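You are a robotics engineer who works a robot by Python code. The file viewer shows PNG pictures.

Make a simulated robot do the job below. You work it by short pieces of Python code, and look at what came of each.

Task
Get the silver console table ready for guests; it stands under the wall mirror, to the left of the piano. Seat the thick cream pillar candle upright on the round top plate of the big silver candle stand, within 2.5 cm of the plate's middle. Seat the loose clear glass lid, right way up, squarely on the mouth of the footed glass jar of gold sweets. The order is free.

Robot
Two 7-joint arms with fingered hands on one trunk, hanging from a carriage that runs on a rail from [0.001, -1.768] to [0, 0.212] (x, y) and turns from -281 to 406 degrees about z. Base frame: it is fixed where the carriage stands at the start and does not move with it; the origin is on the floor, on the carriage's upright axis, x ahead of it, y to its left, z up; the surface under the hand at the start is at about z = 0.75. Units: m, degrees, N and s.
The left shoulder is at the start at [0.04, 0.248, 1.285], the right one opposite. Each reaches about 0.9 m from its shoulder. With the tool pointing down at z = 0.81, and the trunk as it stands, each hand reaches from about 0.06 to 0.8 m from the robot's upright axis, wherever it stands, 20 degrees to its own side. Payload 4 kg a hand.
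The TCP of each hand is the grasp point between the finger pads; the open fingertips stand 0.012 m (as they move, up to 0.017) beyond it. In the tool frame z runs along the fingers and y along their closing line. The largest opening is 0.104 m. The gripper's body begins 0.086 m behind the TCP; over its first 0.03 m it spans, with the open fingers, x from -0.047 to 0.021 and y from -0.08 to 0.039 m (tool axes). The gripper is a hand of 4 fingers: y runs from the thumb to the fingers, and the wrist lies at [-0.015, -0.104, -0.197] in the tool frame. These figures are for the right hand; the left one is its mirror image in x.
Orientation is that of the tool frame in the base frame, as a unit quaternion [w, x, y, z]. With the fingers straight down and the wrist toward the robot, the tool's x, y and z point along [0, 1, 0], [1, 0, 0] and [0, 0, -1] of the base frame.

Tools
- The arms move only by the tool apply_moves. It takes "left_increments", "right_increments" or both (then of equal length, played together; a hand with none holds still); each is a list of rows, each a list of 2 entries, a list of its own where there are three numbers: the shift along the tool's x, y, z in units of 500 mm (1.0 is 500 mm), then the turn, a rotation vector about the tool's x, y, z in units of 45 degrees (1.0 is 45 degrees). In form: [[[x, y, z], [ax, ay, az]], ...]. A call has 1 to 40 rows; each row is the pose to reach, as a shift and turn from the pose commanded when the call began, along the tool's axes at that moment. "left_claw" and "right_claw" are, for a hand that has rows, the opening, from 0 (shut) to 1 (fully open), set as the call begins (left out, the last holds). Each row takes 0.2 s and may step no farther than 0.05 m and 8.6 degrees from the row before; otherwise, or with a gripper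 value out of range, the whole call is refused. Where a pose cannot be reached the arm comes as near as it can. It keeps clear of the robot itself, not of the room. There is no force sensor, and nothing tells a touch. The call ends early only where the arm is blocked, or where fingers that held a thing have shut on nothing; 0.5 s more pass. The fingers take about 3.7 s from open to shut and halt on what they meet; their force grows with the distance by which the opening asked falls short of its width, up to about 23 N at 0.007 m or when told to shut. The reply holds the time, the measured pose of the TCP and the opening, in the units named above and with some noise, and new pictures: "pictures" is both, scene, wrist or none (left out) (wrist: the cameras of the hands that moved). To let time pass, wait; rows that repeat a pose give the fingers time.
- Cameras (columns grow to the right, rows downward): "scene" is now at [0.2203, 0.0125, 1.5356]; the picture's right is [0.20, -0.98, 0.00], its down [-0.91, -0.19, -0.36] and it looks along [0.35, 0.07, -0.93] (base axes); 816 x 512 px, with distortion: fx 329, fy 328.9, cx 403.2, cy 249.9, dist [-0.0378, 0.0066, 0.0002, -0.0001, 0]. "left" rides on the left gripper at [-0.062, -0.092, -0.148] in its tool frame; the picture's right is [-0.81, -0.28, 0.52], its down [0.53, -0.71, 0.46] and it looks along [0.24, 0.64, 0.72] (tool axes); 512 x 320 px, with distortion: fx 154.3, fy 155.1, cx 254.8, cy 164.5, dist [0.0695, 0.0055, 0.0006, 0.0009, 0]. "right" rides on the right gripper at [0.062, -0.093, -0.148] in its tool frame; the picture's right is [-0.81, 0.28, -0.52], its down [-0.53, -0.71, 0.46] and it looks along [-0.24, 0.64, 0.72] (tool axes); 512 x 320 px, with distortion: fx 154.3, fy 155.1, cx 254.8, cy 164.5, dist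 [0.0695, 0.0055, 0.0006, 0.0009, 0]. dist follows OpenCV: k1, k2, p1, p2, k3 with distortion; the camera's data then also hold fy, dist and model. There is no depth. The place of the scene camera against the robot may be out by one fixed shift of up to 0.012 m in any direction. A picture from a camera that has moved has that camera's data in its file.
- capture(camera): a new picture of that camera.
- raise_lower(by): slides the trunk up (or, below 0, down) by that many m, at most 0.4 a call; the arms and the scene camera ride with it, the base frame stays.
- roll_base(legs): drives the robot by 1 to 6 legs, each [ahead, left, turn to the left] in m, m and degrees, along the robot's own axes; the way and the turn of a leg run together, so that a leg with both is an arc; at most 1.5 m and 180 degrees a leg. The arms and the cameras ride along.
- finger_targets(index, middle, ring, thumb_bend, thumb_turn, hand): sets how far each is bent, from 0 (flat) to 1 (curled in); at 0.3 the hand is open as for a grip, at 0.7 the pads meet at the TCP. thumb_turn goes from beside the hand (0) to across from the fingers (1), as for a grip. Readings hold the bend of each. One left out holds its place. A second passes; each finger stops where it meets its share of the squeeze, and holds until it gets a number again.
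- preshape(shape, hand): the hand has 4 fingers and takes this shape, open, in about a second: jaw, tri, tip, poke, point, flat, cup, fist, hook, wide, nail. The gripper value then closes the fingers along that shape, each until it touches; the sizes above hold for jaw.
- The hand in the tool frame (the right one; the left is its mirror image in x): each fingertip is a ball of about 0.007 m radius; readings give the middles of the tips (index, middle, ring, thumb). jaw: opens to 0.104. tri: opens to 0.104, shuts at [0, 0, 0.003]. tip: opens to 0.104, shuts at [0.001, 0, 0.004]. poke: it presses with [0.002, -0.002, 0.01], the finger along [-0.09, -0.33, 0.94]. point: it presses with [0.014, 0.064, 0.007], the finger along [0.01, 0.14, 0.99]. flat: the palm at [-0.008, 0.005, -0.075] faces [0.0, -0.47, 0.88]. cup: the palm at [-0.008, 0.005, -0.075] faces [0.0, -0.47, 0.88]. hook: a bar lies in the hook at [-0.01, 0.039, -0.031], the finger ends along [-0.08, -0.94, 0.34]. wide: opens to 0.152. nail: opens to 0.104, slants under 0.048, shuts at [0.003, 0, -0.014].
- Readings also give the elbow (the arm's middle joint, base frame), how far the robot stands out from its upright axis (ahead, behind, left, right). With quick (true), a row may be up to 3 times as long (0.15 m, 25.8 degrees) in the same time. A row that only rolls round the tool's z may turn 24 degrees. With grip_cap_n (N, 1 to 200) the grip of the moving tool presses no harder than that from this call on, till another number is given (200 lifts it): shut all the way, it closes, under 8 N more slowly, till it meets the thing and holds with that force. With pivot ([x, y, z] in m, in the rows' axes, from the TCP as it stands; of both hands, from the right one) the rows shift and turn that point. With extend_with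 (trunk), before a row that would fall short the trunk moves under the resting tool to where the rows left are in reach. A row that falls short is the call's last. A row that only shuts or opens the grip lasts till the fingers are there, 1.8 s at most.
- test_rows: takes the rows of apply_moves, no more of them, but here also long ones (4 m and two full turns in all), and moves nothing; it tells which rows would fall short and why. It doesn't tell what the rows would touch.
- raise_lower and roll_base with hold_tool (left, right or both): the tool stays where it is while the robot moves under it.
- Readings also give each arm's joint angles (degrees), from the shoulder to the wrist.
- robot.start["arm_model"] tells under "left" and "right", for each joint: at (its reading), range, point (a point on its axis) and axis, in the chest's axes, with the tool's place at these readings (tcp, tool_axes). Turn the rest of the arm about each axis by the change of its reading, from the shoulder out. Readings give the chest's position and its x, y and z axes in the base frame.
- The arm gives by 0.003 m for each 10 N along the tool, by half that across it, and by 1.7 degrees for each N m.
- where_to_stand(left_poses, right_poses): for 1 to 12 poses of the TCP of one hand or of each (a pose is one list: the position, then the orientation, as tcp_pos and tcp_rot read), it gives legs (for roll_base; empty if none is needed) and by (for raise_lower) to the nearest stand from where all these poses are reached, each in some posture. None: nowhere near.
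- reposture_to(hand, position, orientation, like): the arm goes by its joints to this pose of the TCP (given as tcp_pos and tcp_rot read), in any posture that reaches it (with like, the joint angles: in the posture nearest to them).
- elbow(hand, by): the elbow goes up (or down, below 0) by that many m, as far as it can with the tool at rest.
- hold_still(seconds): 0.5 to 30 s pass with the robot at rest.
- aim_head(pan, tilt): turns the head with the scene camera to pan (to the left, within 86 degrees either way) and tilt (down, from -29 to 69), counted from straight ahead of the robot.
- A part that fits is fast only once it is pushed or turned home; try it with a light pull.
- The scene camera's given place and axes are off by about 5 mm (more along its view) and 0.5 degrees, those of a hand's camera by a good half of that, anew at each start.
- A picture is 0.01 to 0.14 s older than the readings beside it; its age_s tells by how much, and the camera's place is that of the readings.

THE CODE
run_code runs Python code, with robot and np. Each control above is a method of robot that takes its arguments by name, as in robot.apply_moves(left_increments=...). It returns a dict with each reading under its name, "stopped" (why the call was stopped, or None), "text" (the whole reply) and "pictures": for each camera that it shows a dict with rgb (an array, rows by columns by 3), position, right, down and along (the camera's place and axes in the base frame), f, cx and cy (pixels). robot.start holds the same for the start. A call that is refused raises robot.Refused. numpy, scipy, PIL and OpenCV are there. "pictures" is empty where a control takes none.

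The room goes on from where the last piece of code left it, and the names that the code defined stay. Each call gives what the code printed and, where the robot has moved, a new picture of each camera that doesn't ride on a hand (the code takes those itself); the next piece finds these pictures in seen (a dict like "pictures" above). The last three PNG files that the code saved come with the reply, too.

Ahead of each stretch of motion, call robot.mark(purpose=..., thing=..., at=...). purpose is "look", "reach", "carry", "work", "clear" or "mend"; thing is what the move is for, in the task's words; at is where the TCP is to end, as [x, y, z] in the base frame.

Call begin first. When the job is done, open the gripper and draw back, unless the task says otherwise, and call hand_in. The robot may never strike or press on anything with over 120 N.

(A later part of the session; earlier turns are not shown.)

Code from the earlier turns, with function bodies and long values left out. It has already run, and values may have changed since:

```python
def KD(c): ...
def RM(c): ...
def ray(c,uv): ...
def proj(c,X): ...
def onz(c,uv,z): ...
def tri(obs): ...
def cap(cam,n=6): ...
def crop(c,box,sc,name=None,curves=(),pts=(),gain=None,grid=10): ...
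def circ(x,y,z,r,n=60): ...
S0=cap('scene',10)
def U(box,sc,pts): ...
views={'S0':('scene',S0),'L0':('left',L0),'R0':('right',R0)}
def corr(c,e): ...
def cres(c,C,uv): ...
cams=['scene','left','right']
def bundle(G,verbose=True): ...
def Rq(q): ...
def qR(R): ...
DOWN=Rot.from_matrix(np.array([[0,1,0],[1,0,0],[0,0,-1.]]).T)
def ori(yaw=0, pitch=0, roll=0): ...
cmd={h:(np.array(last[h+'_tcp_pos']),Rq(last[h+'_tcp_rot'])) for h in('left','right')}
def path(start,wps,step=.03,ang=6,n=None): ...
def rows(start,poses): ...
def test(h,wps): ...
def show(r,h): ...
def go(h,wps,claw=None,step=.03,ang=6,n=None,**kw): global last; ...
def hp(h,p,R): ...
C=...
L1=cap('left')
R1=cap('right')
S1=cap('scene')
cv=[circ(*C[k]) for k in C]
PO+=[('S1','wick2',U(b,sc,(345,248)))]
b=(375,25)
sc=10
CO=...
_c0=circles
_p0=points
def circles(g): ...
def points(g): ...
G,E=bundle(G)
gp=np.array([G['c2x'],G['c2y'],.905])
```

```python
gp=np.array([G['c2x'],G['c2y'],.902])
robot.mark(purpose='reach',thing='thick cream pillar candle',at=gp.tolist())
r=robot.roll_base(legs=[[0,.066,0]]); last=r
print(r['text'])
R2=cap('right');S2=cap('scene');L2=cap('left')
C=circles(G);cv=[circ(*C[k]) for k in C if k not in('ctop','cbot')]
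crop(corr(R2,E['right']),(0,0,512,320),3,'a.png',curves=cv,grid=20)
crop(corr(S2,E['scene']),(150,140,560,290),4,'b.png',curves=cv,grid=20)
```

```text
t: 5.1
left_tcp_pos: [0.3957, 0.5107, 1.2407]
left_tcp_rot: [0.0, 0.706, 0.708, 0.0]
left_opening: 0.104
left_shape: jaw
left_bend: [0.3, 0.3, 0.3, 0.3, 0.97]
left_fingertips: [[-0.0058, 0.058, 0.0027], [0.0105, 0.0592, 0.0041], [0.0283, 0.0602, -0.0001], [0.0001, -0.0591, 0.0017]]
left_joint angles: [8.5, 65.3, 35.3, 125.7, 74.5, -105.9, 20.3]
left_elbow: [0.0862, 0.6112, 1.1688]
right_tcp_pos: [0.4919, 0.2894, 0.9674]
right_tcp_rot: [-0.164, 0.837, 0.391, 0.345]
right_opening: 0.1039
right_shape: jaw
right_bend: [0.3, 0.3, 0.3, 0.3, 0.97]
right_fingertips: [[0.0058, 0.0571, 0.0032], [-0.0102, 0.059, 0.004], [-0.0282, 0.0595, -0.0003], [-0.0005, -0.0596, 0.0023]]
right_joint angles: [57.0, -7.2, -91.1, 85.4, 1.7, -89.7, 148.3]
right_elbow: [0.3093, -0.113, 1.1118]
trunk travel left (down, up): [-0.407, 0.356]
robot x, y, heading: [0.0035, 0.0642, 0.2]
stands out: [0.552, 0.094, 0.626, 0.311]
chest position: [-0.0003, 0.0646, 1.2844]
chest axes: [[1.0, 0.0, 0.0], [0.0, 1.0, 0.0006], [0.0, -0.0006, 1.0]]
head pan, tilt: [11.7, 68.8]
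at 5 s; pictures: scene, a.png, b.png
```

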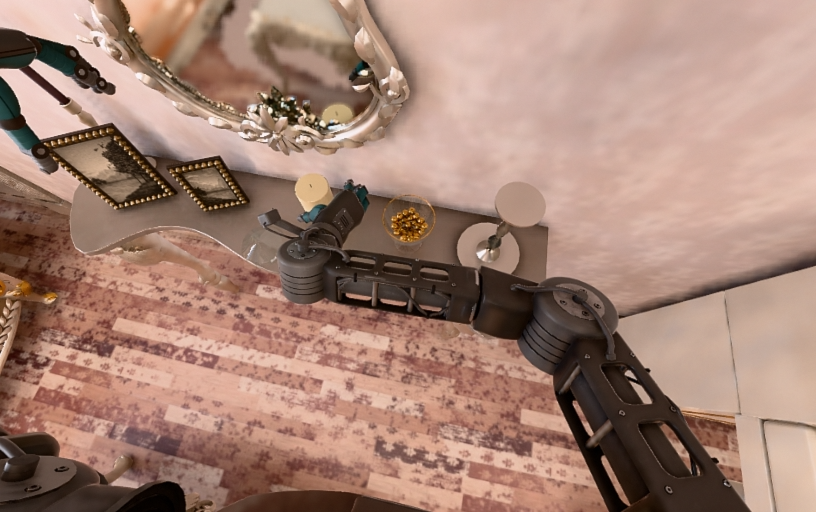

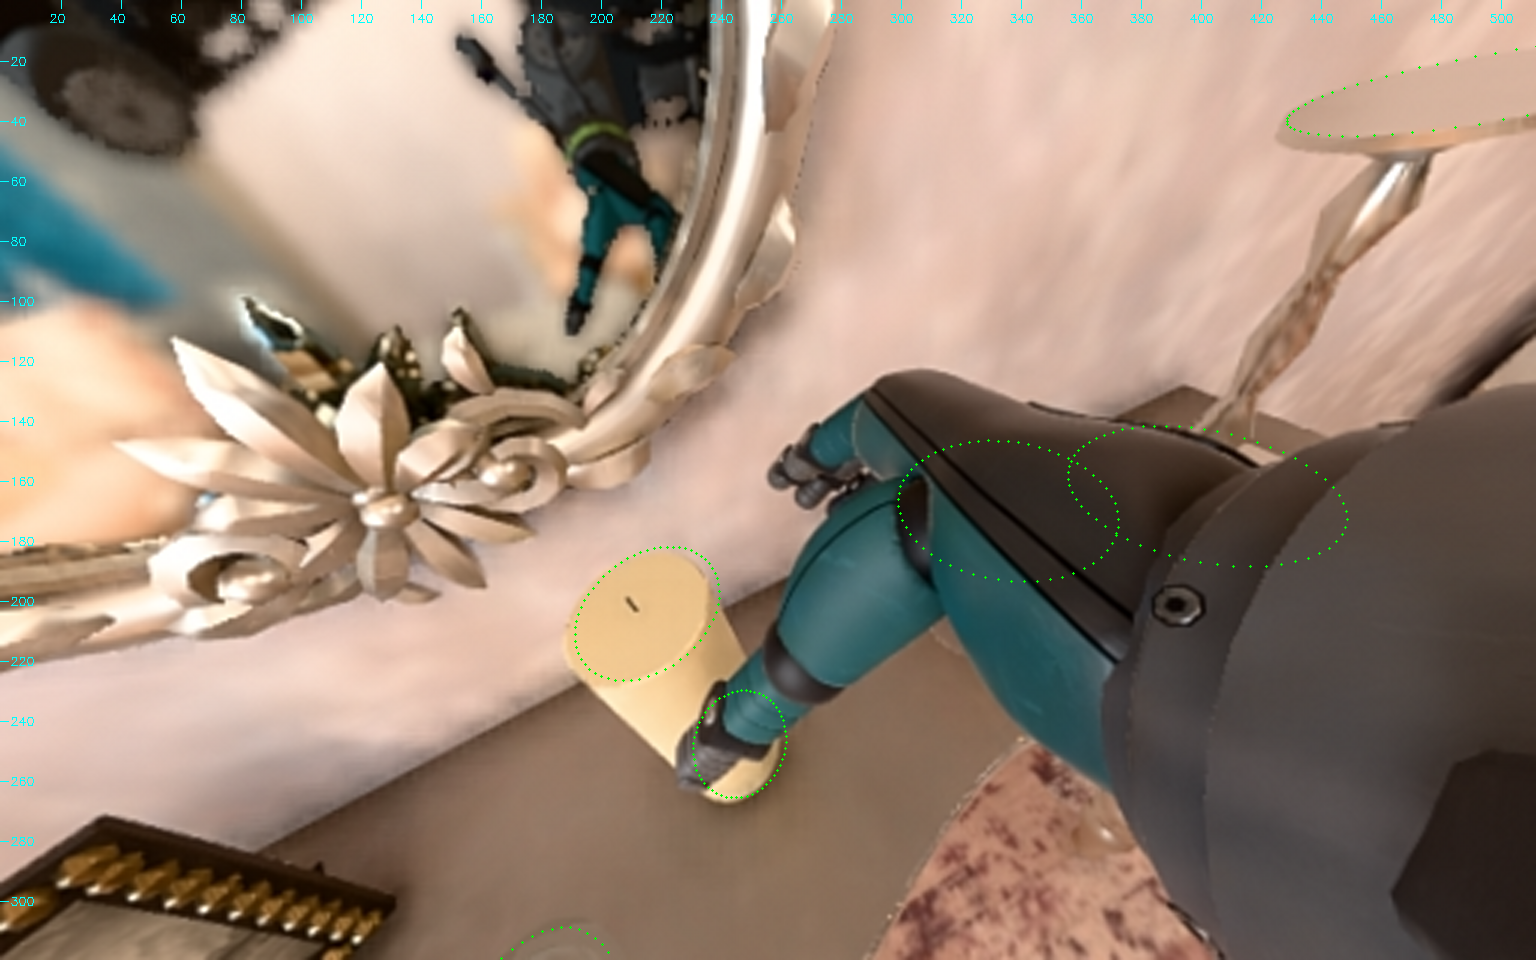

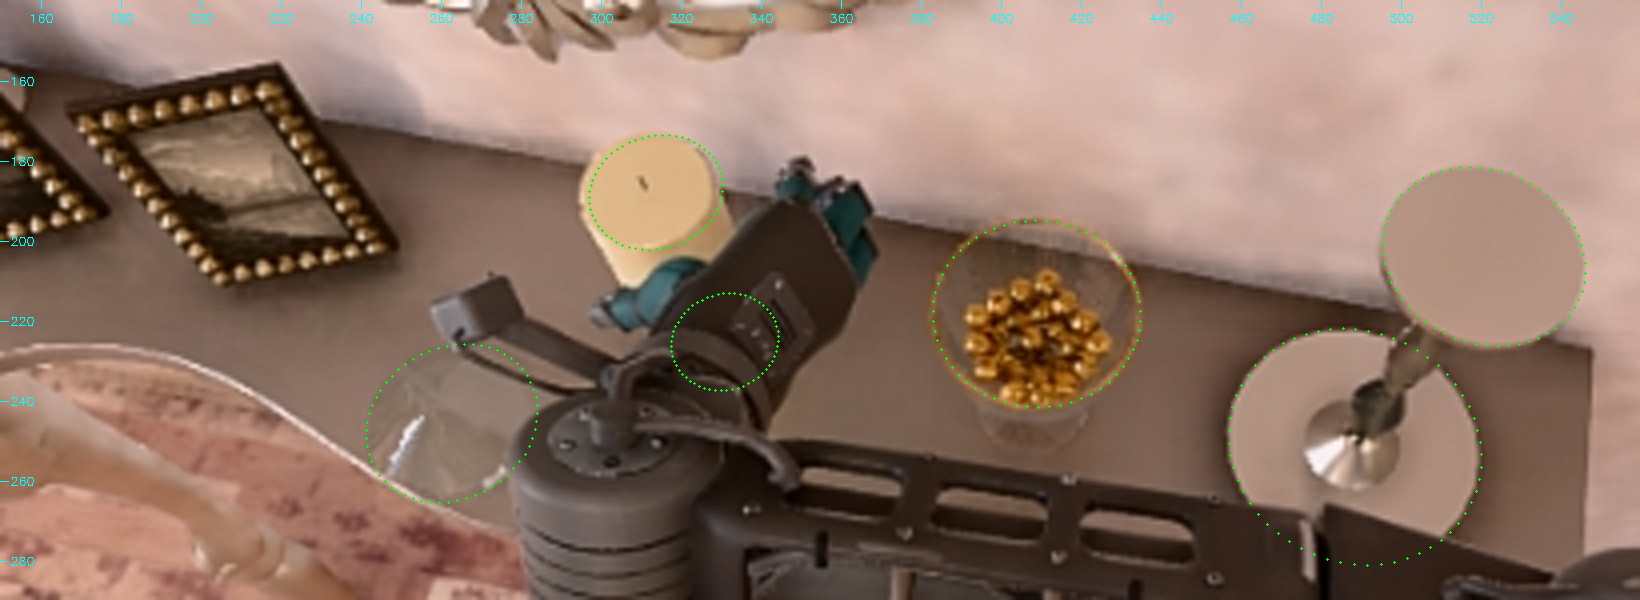

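```python
import time
def wick(c,X,w=5):
    uv=proj(c,np.array(X)); x,y=int(round(uv[0])),int(round(uv[1]))
    g=c['rgb'][y-w:y+w+1,x-w:x+w+1].astype(float).mean(2); d=np.clip(np.median(g)-g-8,0,None)
    yy,xx=np.mgrid[y-w:y+w+1,x-w:x+w+1]; return np.array([(d*xx).sum(),(d*yy).sum()])/d.sum()
def cc(n,k=3): return corr(cap(n,k),E[n])
X=np.array([.533,.343,G['wz']])
for i in range(3):
    cs=[cc(n) for n in cams]
    X,res=tri([(c,wick(c,X)) for c in cs]); print(X,res); time.sleep(.6)
cmd['right']=(cmd['right'][0]+np.array(r['right_tcp_pos'])-[0.4909,0.2237,0.9678],cmd['right'][1])
cmd['left']=(np.array([.3971,.5102,1.2415]),DOWN)
gp=np.array([X[0],X[1],.902]); pp=np.array([G['sx'],G['sy'],G['sz']+.902-G['tz']])
Rg=ori(-38,0,46);tz=Rg.apply([0,0,1])
t=test('right',[(gp-.05*tz,Rg),(gp,Rg),(gp+[-.01,0,.05],Rg),((.48,.22,1.10),Rg),((.51,.05,1.21),Rg),(pp+[0,0,.03],Rg),(pp,Rg),(pp-.1*tz,Rg)])
```

```text
[0.5328 0.3443 0.9444] [array([-0.1,  0.2]), array([-0.1, -0.2]), array([0. , 0.2])]
[0.5328 0.3443 0.9444] [array([-0.1,  0.2]), array([-0.1, -0.2]), array([0. , 0.1])]
[0.5329 0.3444 0.9444] [array([-0.1,  0.2]), array([-0.1, -0.2]), array([0. , 0.2])]
every row is in reach
right fingertips at the last pose, as now bent (base frame): [[0.541, -0.158, 1.235], [0.535, -0.167, 1.222], [0.526, -0.179, 1.213], [0.445, -0.09, 1.232]]
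at 5 s; pictures: scene
```

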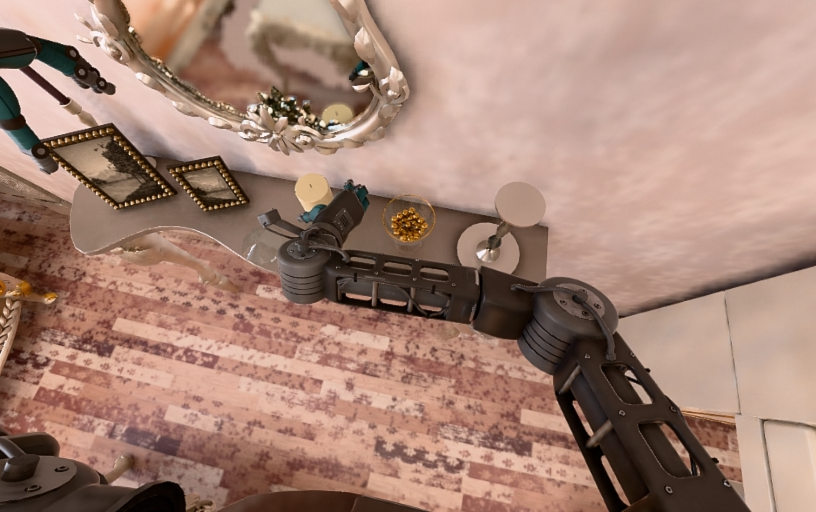

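```python
gp=gp+[.001,.001,.0005]
robot.mark(purpose='reach',thing='thick cream pillar candle',at=gp.tolist())
r=go('right',[(gp-.055*tz,Rg),(gp,Rg)],step=.02)
R3=cc('right',5);S3=cc('scene',5);L3=cc('left',5)
G['c2x'],G['c2y']=X[0],X[1]
C=circles(G);cv=[circ(*C[k]) for k in('ctop2','cbot2')]
crop(R3,(120,100,360,320),5,'a.png',curves=cv,grid=20)
crop(S3,(260,150,380,250),9,'b.png',curves=cv,grid=20)
crop(L3,(310,110,440,220),8,'c.png',curves=cv,grid=20)
```

```text
t 6.9 stopped None
  tcp_pos [0.5316, 0.3438, 0.9022]
  tcp_rot [-0.172, 0.828, 0.402, 0.352]
  opening 0.1039
  bend [0.3, 0.3, 0.3, 0.3, 0.97]
  fingertips [[0.0058, 0.0571, 0.0032], [-0.0102, 0.059, 0.004], [-0.0282, 0.0595, -0.0003], [-0.0005, -0.0596, 0.0023]]
  joint angles [51.5, -19.2, -90.6, 57.5, -4.6, -72.1, 148.4]
  elbow [0.2719, -0.0459, 1.097]
  chest [-0.0003, 0.0643, 1.2843] cmd err [-0.0023 -0.0016 -0.0003] [ 0.1537  0.0122 -0.1618]
at 7 s; pictures: scene, a.png, b.png, c.png
```

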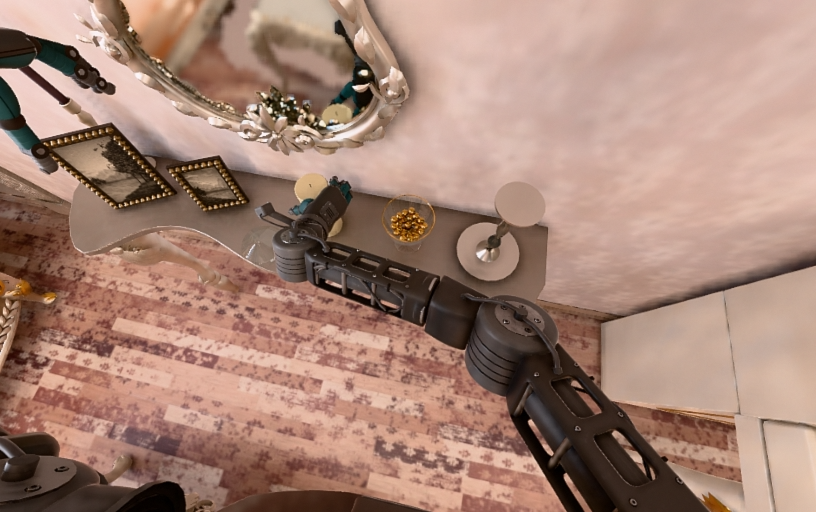

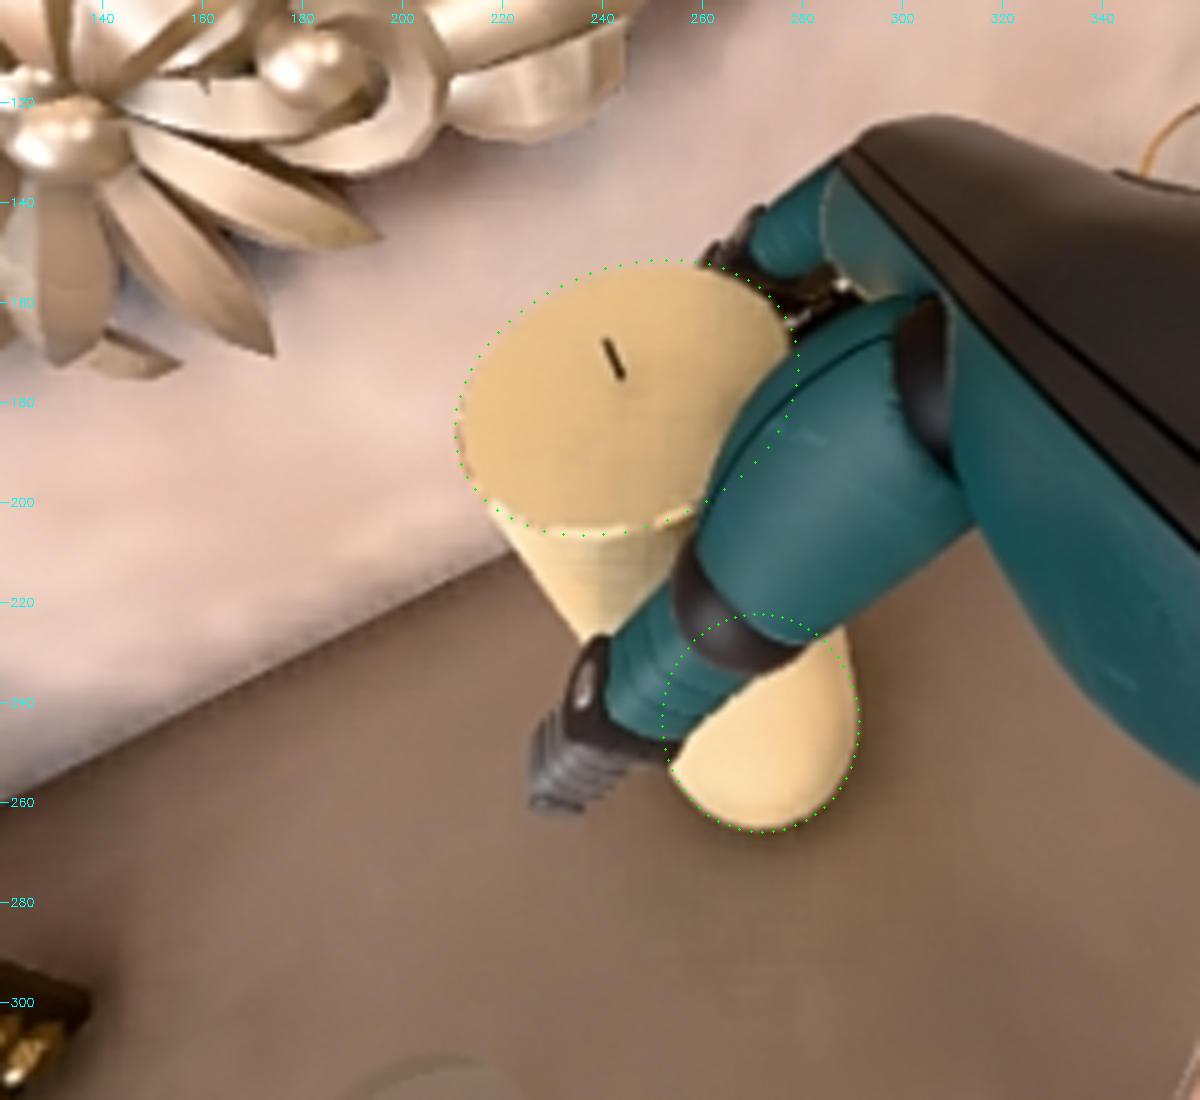

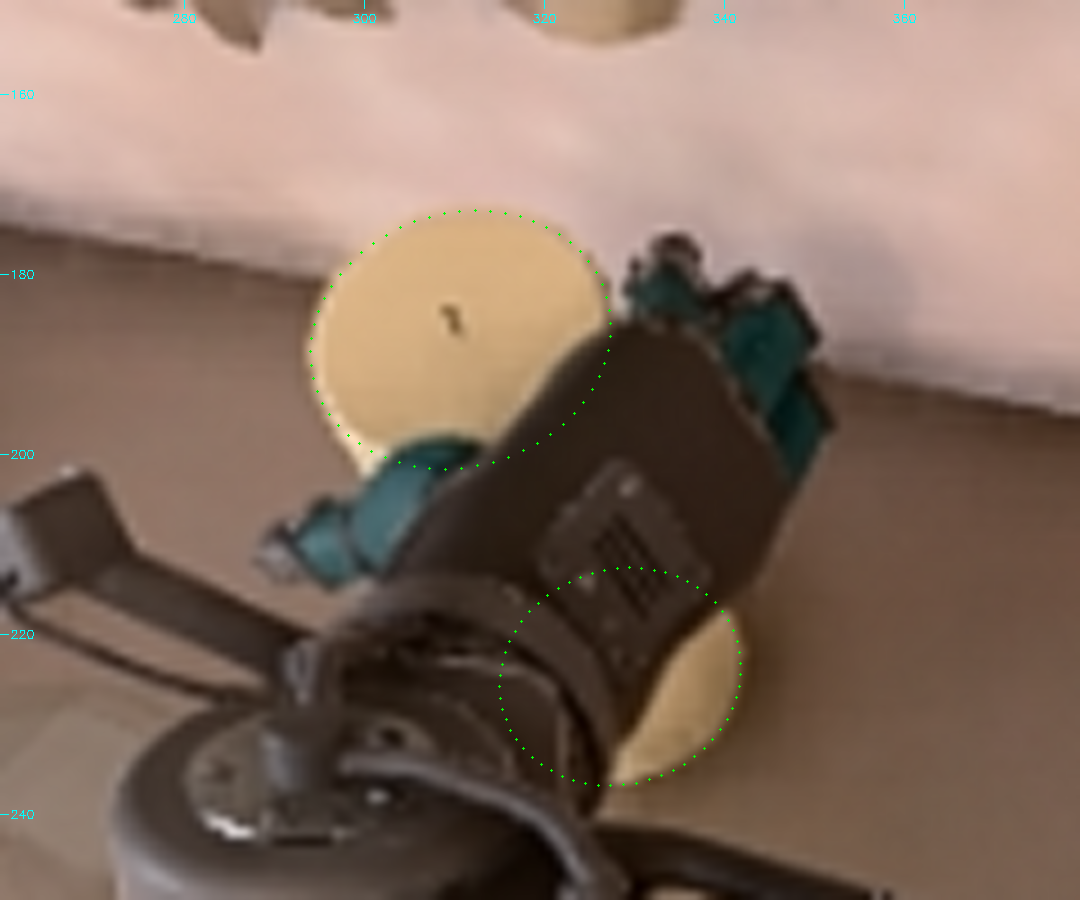

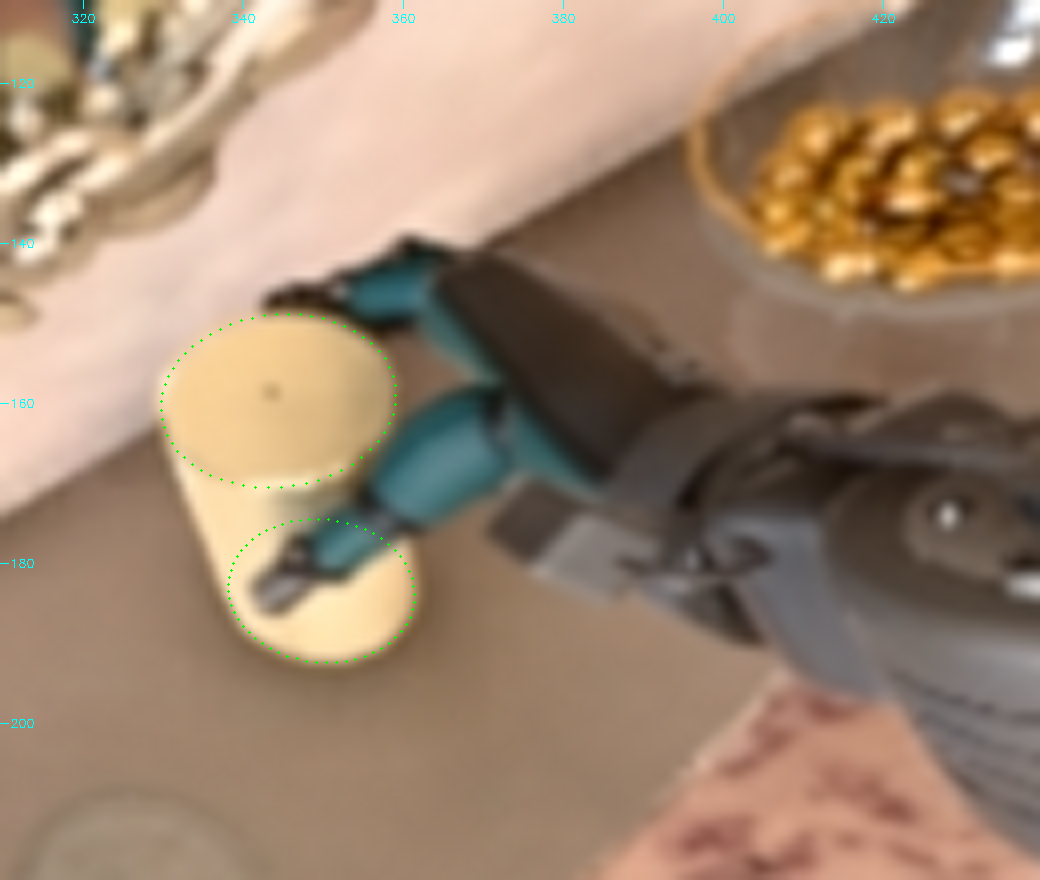

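```python
Z=[[0,0,0],[0,0,0]]
r=robot.apply_moves(right_increments=[Z],right_claw=0.0); last=r; show(r,'right')
R4=cc('right',5);S4=cc('scene',5);L4=cc('left',5)
crop(R4,(120,100,360,320),5,'a.png',curves=cv,grid=20)
crop(L4,(310,110,440,220),8,'c.png',curves=cv,grid=20)
print(tri([(c,wick(c,X,8 if c is R4 else 4)) for c in (R4,S4,L4)]))
```

```text
t 9.0 stopped None
  tcp_pos [0.5314, 0.3435, 0.9027]
  tcp_rot [-0.172, 0.828, 0.403, 0.35]
  opening 0.063
  bend [0.44, 0.44, 0.48, 0.48, 0.99]
  fingertips [[0.0056, 0.0407, 0.0049], [-0.0112, 0.0408, 0.0036], [-0.0282, 0.0361, -0.0005], [0.0005, -0.0395, 0.0034]]
  joint angles [51.5, -19.0, -90.6, 57.9, -4.6, -72.2, 148.4]
  elbow [0.2718, -0.0474, 1.1018]
  chest [-0.0002, 0.0644, 1.2843] cmd err [-0.0025 -0.0019  0.0002] [ 0.0211  0.1822 -0.0278]
(array([0.5318, 0.3441, 0.9439]), [array([ 0.5, -0.2]), array([-0.2,  0.5]), array([-0.4, -0.3])])
at 9 s; pictures: scene, a.png, c.png
```

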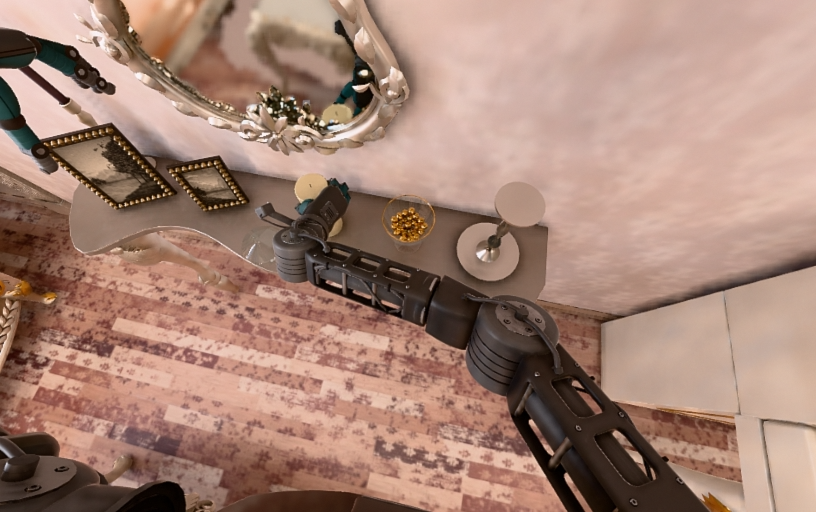

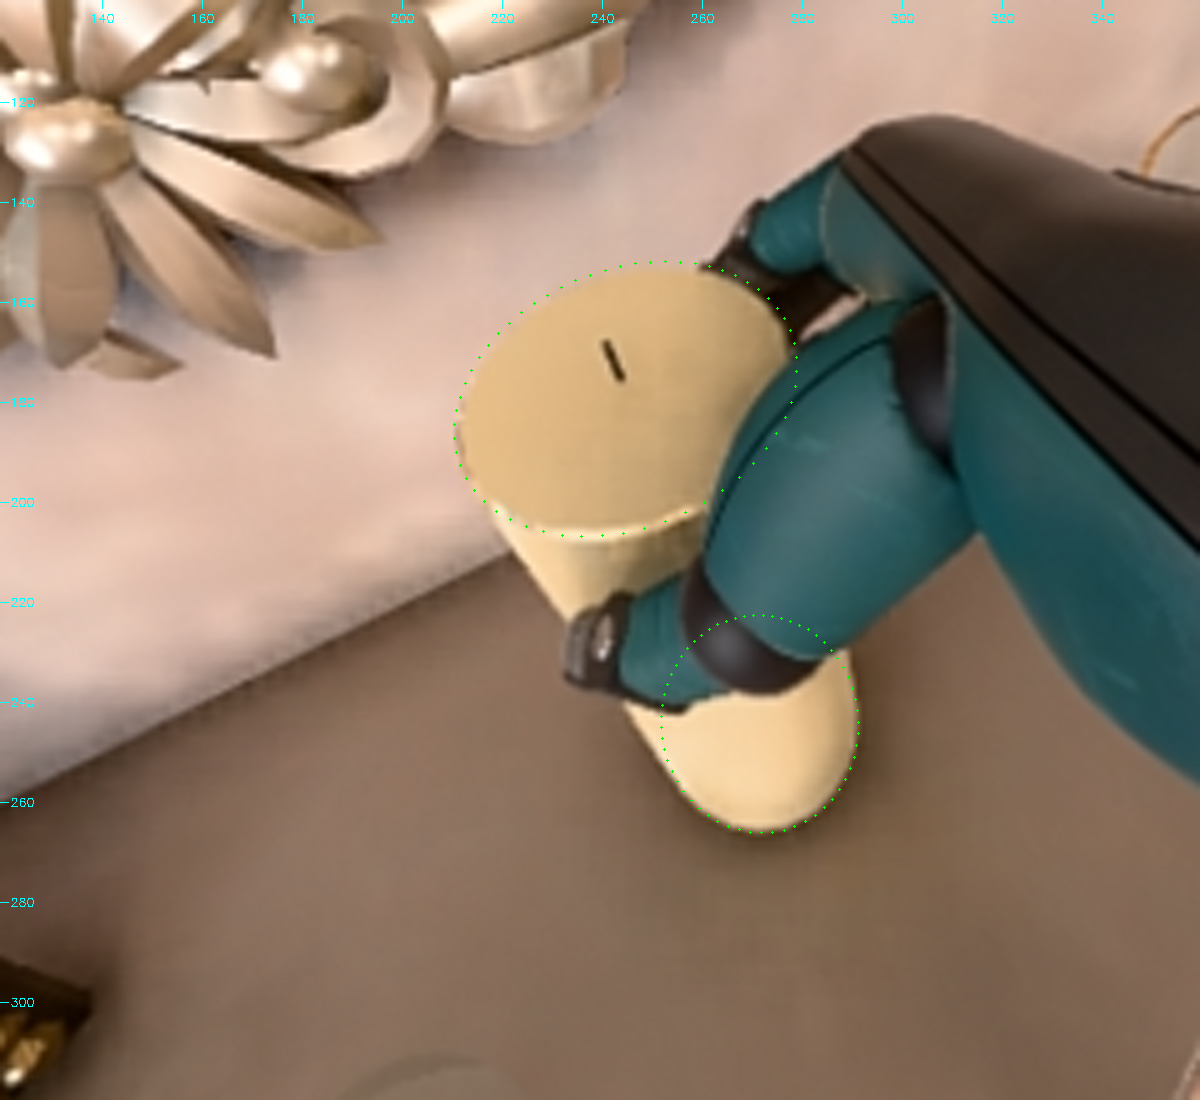

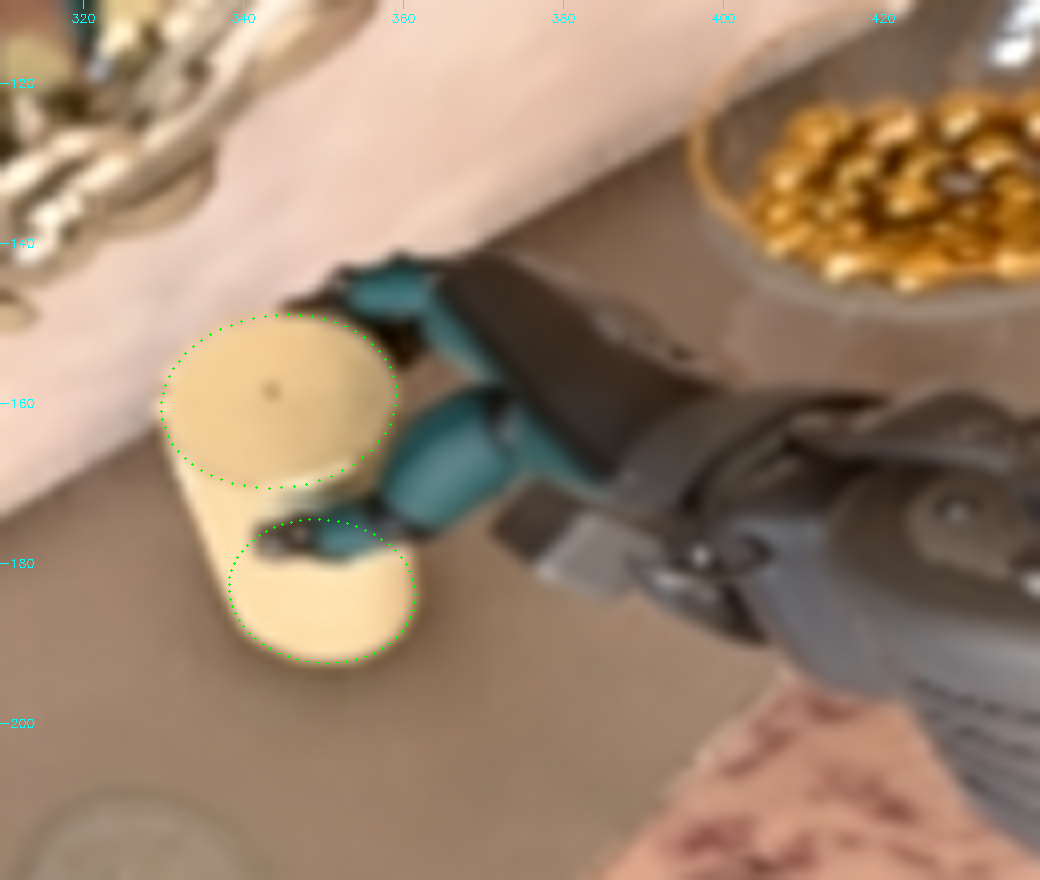

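```python
grip_pose=(np.array(r['right_tcp_pos']),Rq(r['right_tcp_rot']))
robot.mark(purpose='carry',thing='thick cream pillar candle',at=pp.tolist())
r=go('right',[(gp+[-.003,-.001,.015],Rg),(gp+[-.018,-.012,.05],Rg)],step=.015)
R5=cc('right',5);S5=cc('scene',5);L5=cc('left',5)
def ride(Xs,pose0,r,h):
    return Rq(r[h+'_tcp_rot']).apply(pose0[1].inv().apply(Xs-pose0[0]))+r[h+'_tcp_pos']
cv2_=[ride(c,grip_pose,r,'right') for c in cv]
crop(R5,(120,100,360,320),5,'a.png',curves=cv2_,grid=20)
crop(L5,(310,110,440,220),8,'c.png',curves=cv2_,grid=20)
```

```text
t 10.6 stopped None
  tcp_pos [0.513, 0.3317, 0.9523]
  tcp_rot [-0.172, 0.828, 0.403, 0.349]
  opening 0.062
  bend [0.44, 0.44, 0.48, 0.48, 1.0]
  fingertips [[0.0051, 0.0398, 0.0042], [-0.0122, 0.0407, 0.0034], [-0.028, 0.0356, 0.0006], [-0.0012, -0.0392, 0.0032]]
  joint angles [54.0, -14.4, -88.4, 71.6, -2.3, -81.1, 145.4]
  elbow [0.2871, -0.0754, 1.106]
  chest [-0.0007, 0.0643, 1.2845] cmd err [-0.0029 -0.0017 -0.0002] [-0.0252  0.2771 -0.0082]
at 11 s; pictures: scene, a.png, c.png
```

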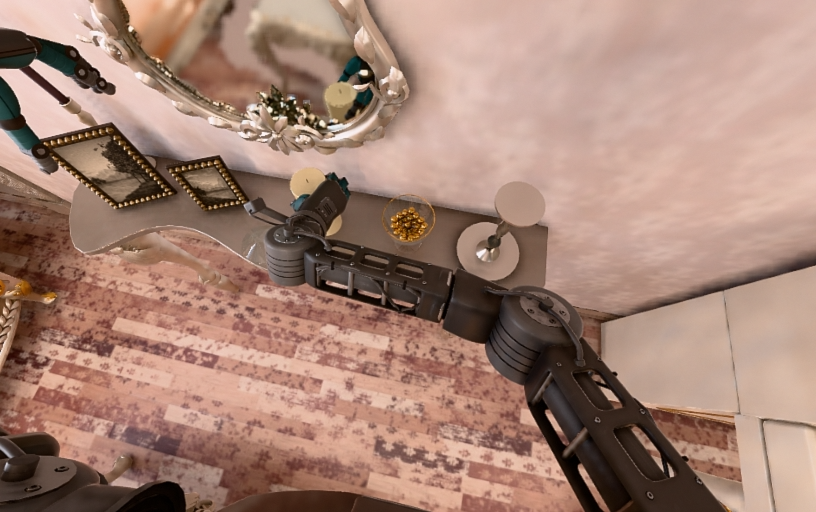

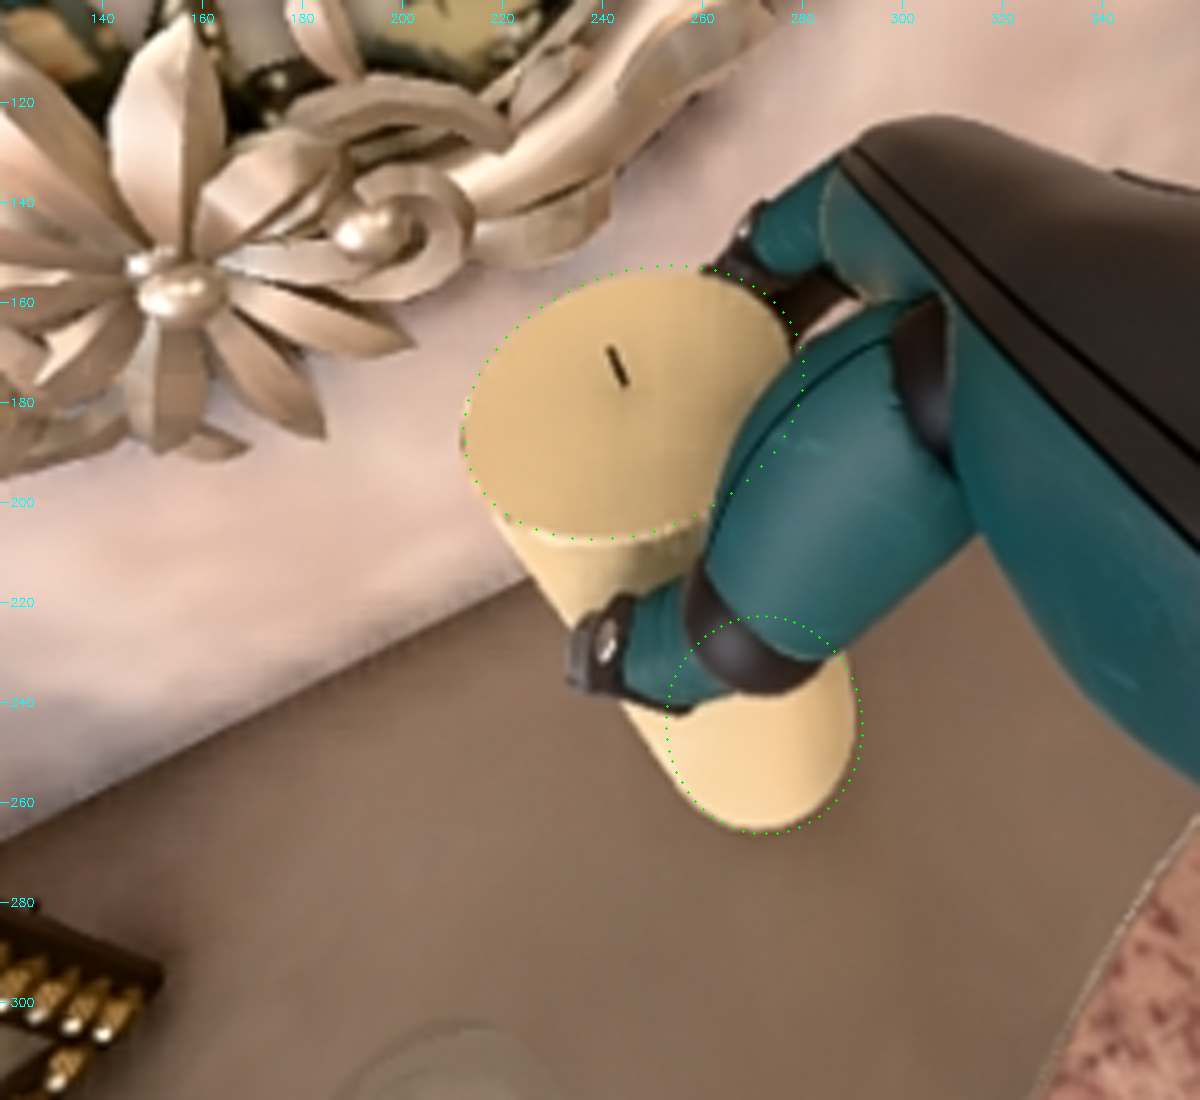

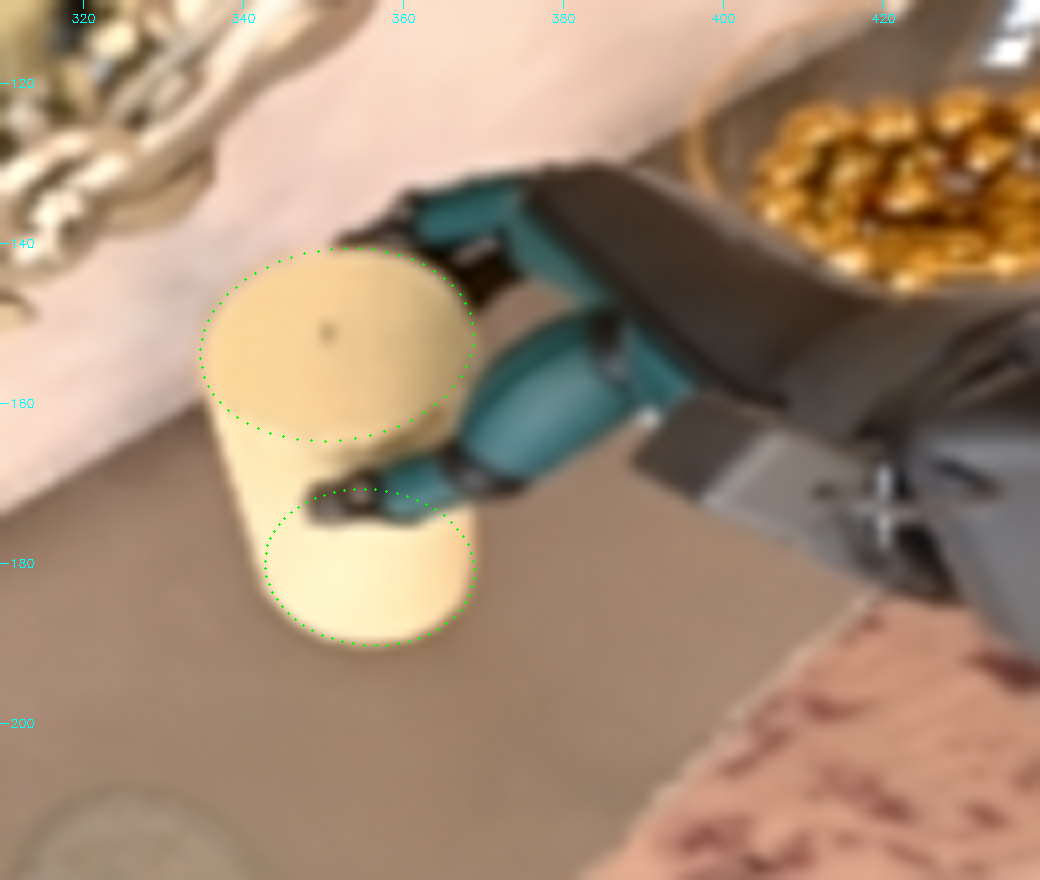

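```python
Rp=ori(-30,0,46)
pp=np.array([G['sx'],G['sy'],G['sz']+.9027-G['tz']])
wps=[((.505,.295,1.06),Rg),((.505,.185,1.165),ori(-35,0,46)),((.522,.05,1.215),ori(-32,0,46)),(pp+[0.001,0,.032],Rp)]
t=test('right',wps+[(pp,Rp),(pp-.1*Rp.apply([0,0,1]),Rp)])
if t['text'].startswith('every'):
    r=go('right',wps,step=.028)
    R6=cc('right',5);S6=cc('scene',5);L6=cc('left',5)
    cv2_=[ride(c,grip_pose,r,'right') for c in cv]+[circ(*C[k]) for k in('plate','base','rim','lid')]
    crop(R6,(120,100,360,320),5,'a.png',curves=cv2_,grid=20)
    crop(S6,(370,100,670,320),4,'b.png',curves=cv2_,grid=20)
```

```text
every row is in reach
right fingertips at the last pose, as now bent (base frame): [[0.537, -0.147, 1.235], [0.532, -0.158, 1.222], [0.521, -0.167, 1.213], [0.466, -0.112, 1.231]]
t 15.7 stopped None
  tcp_pos [0.5358, -0.0701, 1.1969]
  tcp_rot [-0.196, 0.798, 0.46, 0.336]
  opening 0.0603
  bend [0.44, 0.44, 0.48, 0.5, 1.0]
  fingertips [[0.0062, 0.0393, 0.0035], [-0.0109, 0.0409, 0.0037], [-0.028, 0.0356, 0.0006], [-0.0004, -0.0384, 0.0035]]
  joint angles [66.1, 59.9, -57.4, 131.5, 43.7, -72.2, 114.7]
  elbow [0.218, -0.4523, 1.2235]
  chest [-0.0006, 0.0645, 1.2841] cmd err [-0.0006 -0.0016 -0.0002] [-0.0763  0.2886  0.0117]
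at 16 s; pictures: scene, a.png, b.png
```

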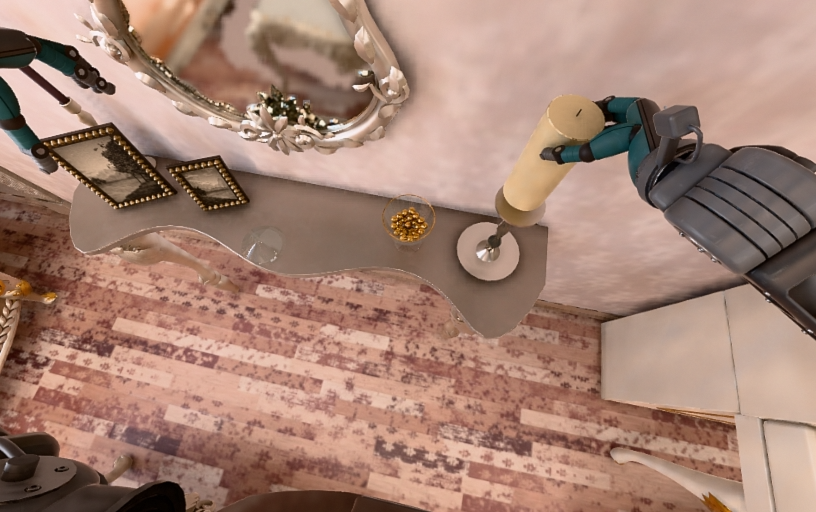

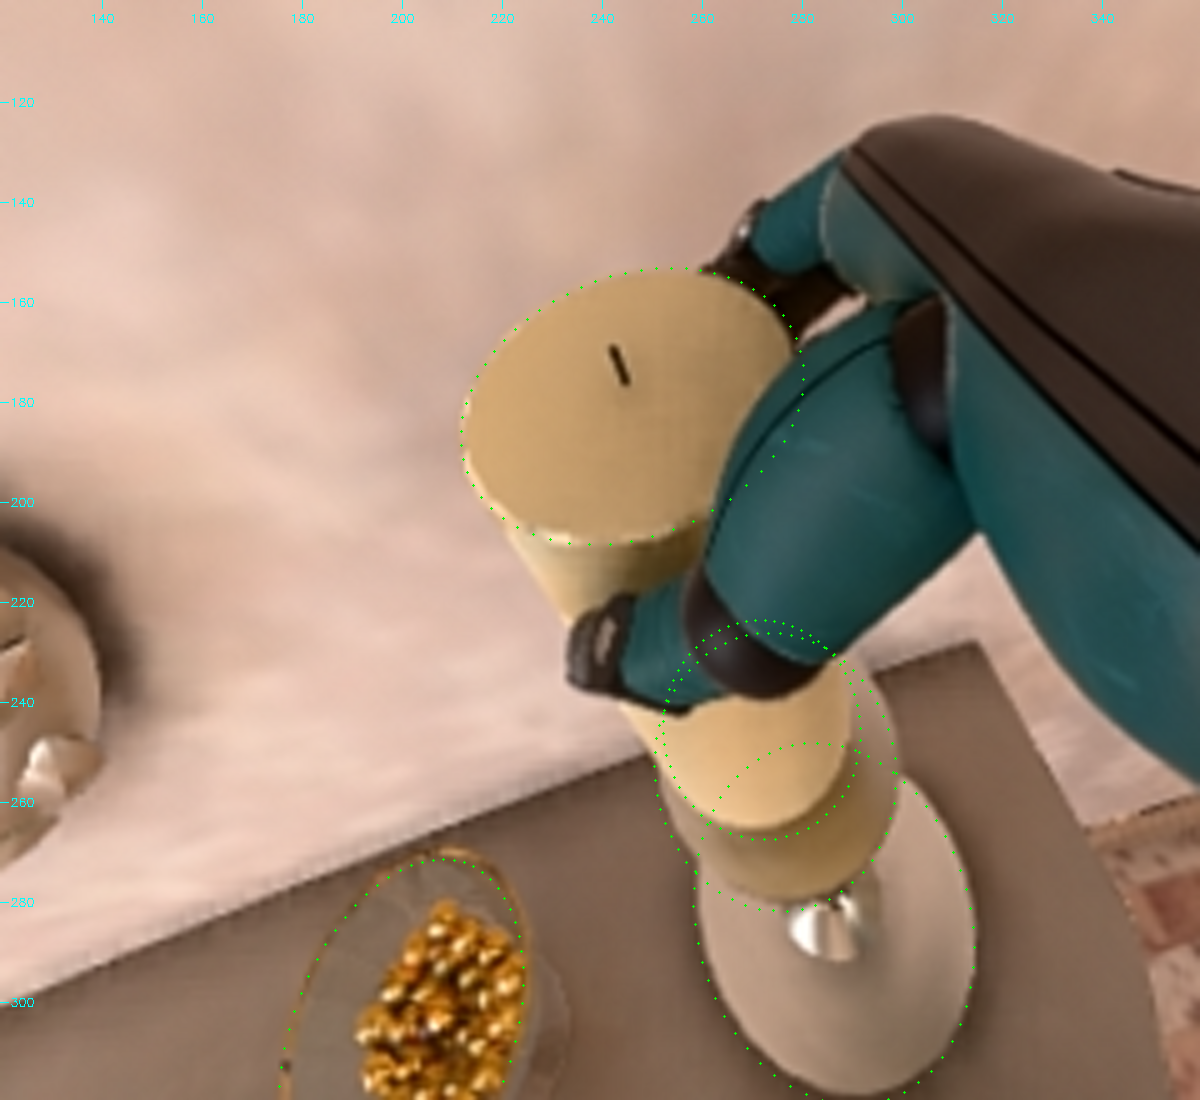

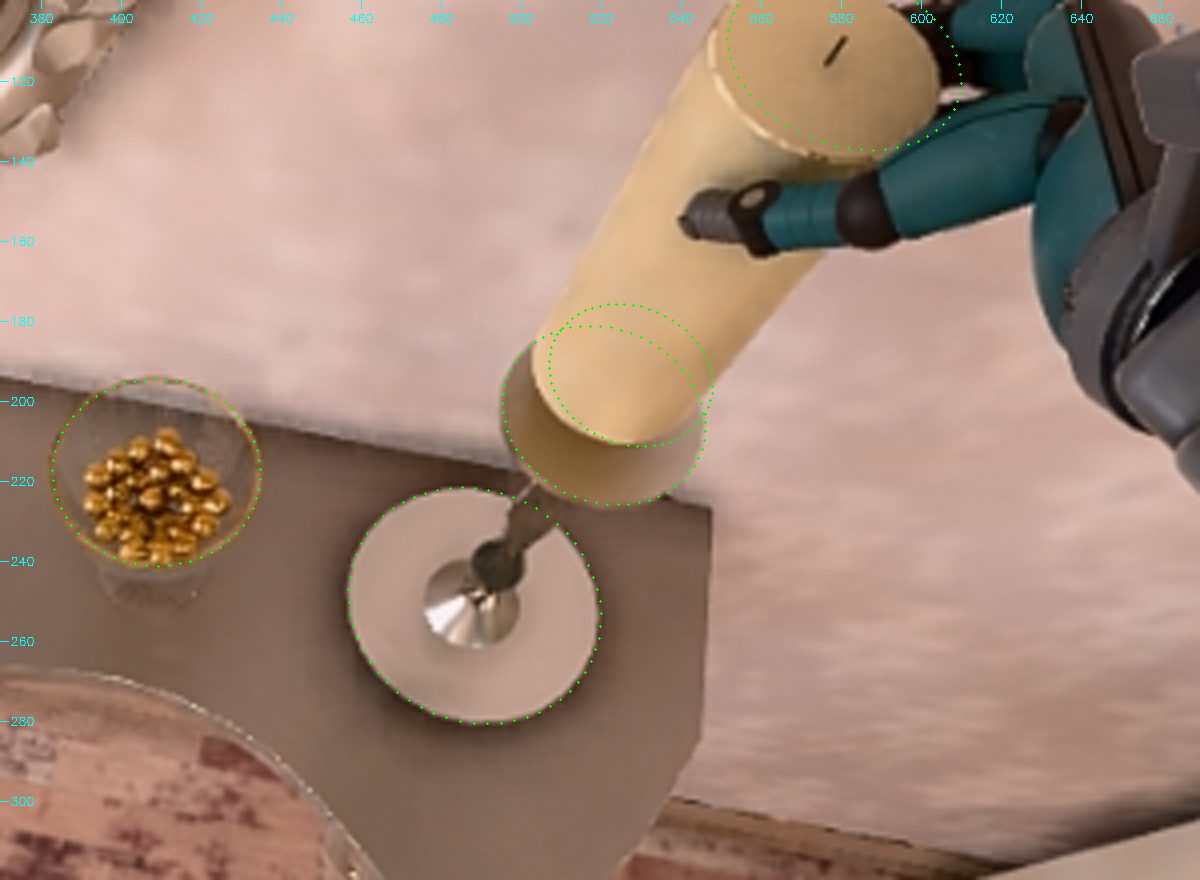

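```python
R6r=cap('right',10);S6r=cap('scene',10);L6r=cap('left',10)
crop(R6r,(165,220,335,320),9,'a.png')
crop(S6r,(480,85,620,235),8,'b.png')
crop(corr(L6r,E['left']),(256,0,512,260),4,'c.png',curves=cv2_,grid=20)
```

```text
at 16 s; pictures: a.png, b.png, c.png
```

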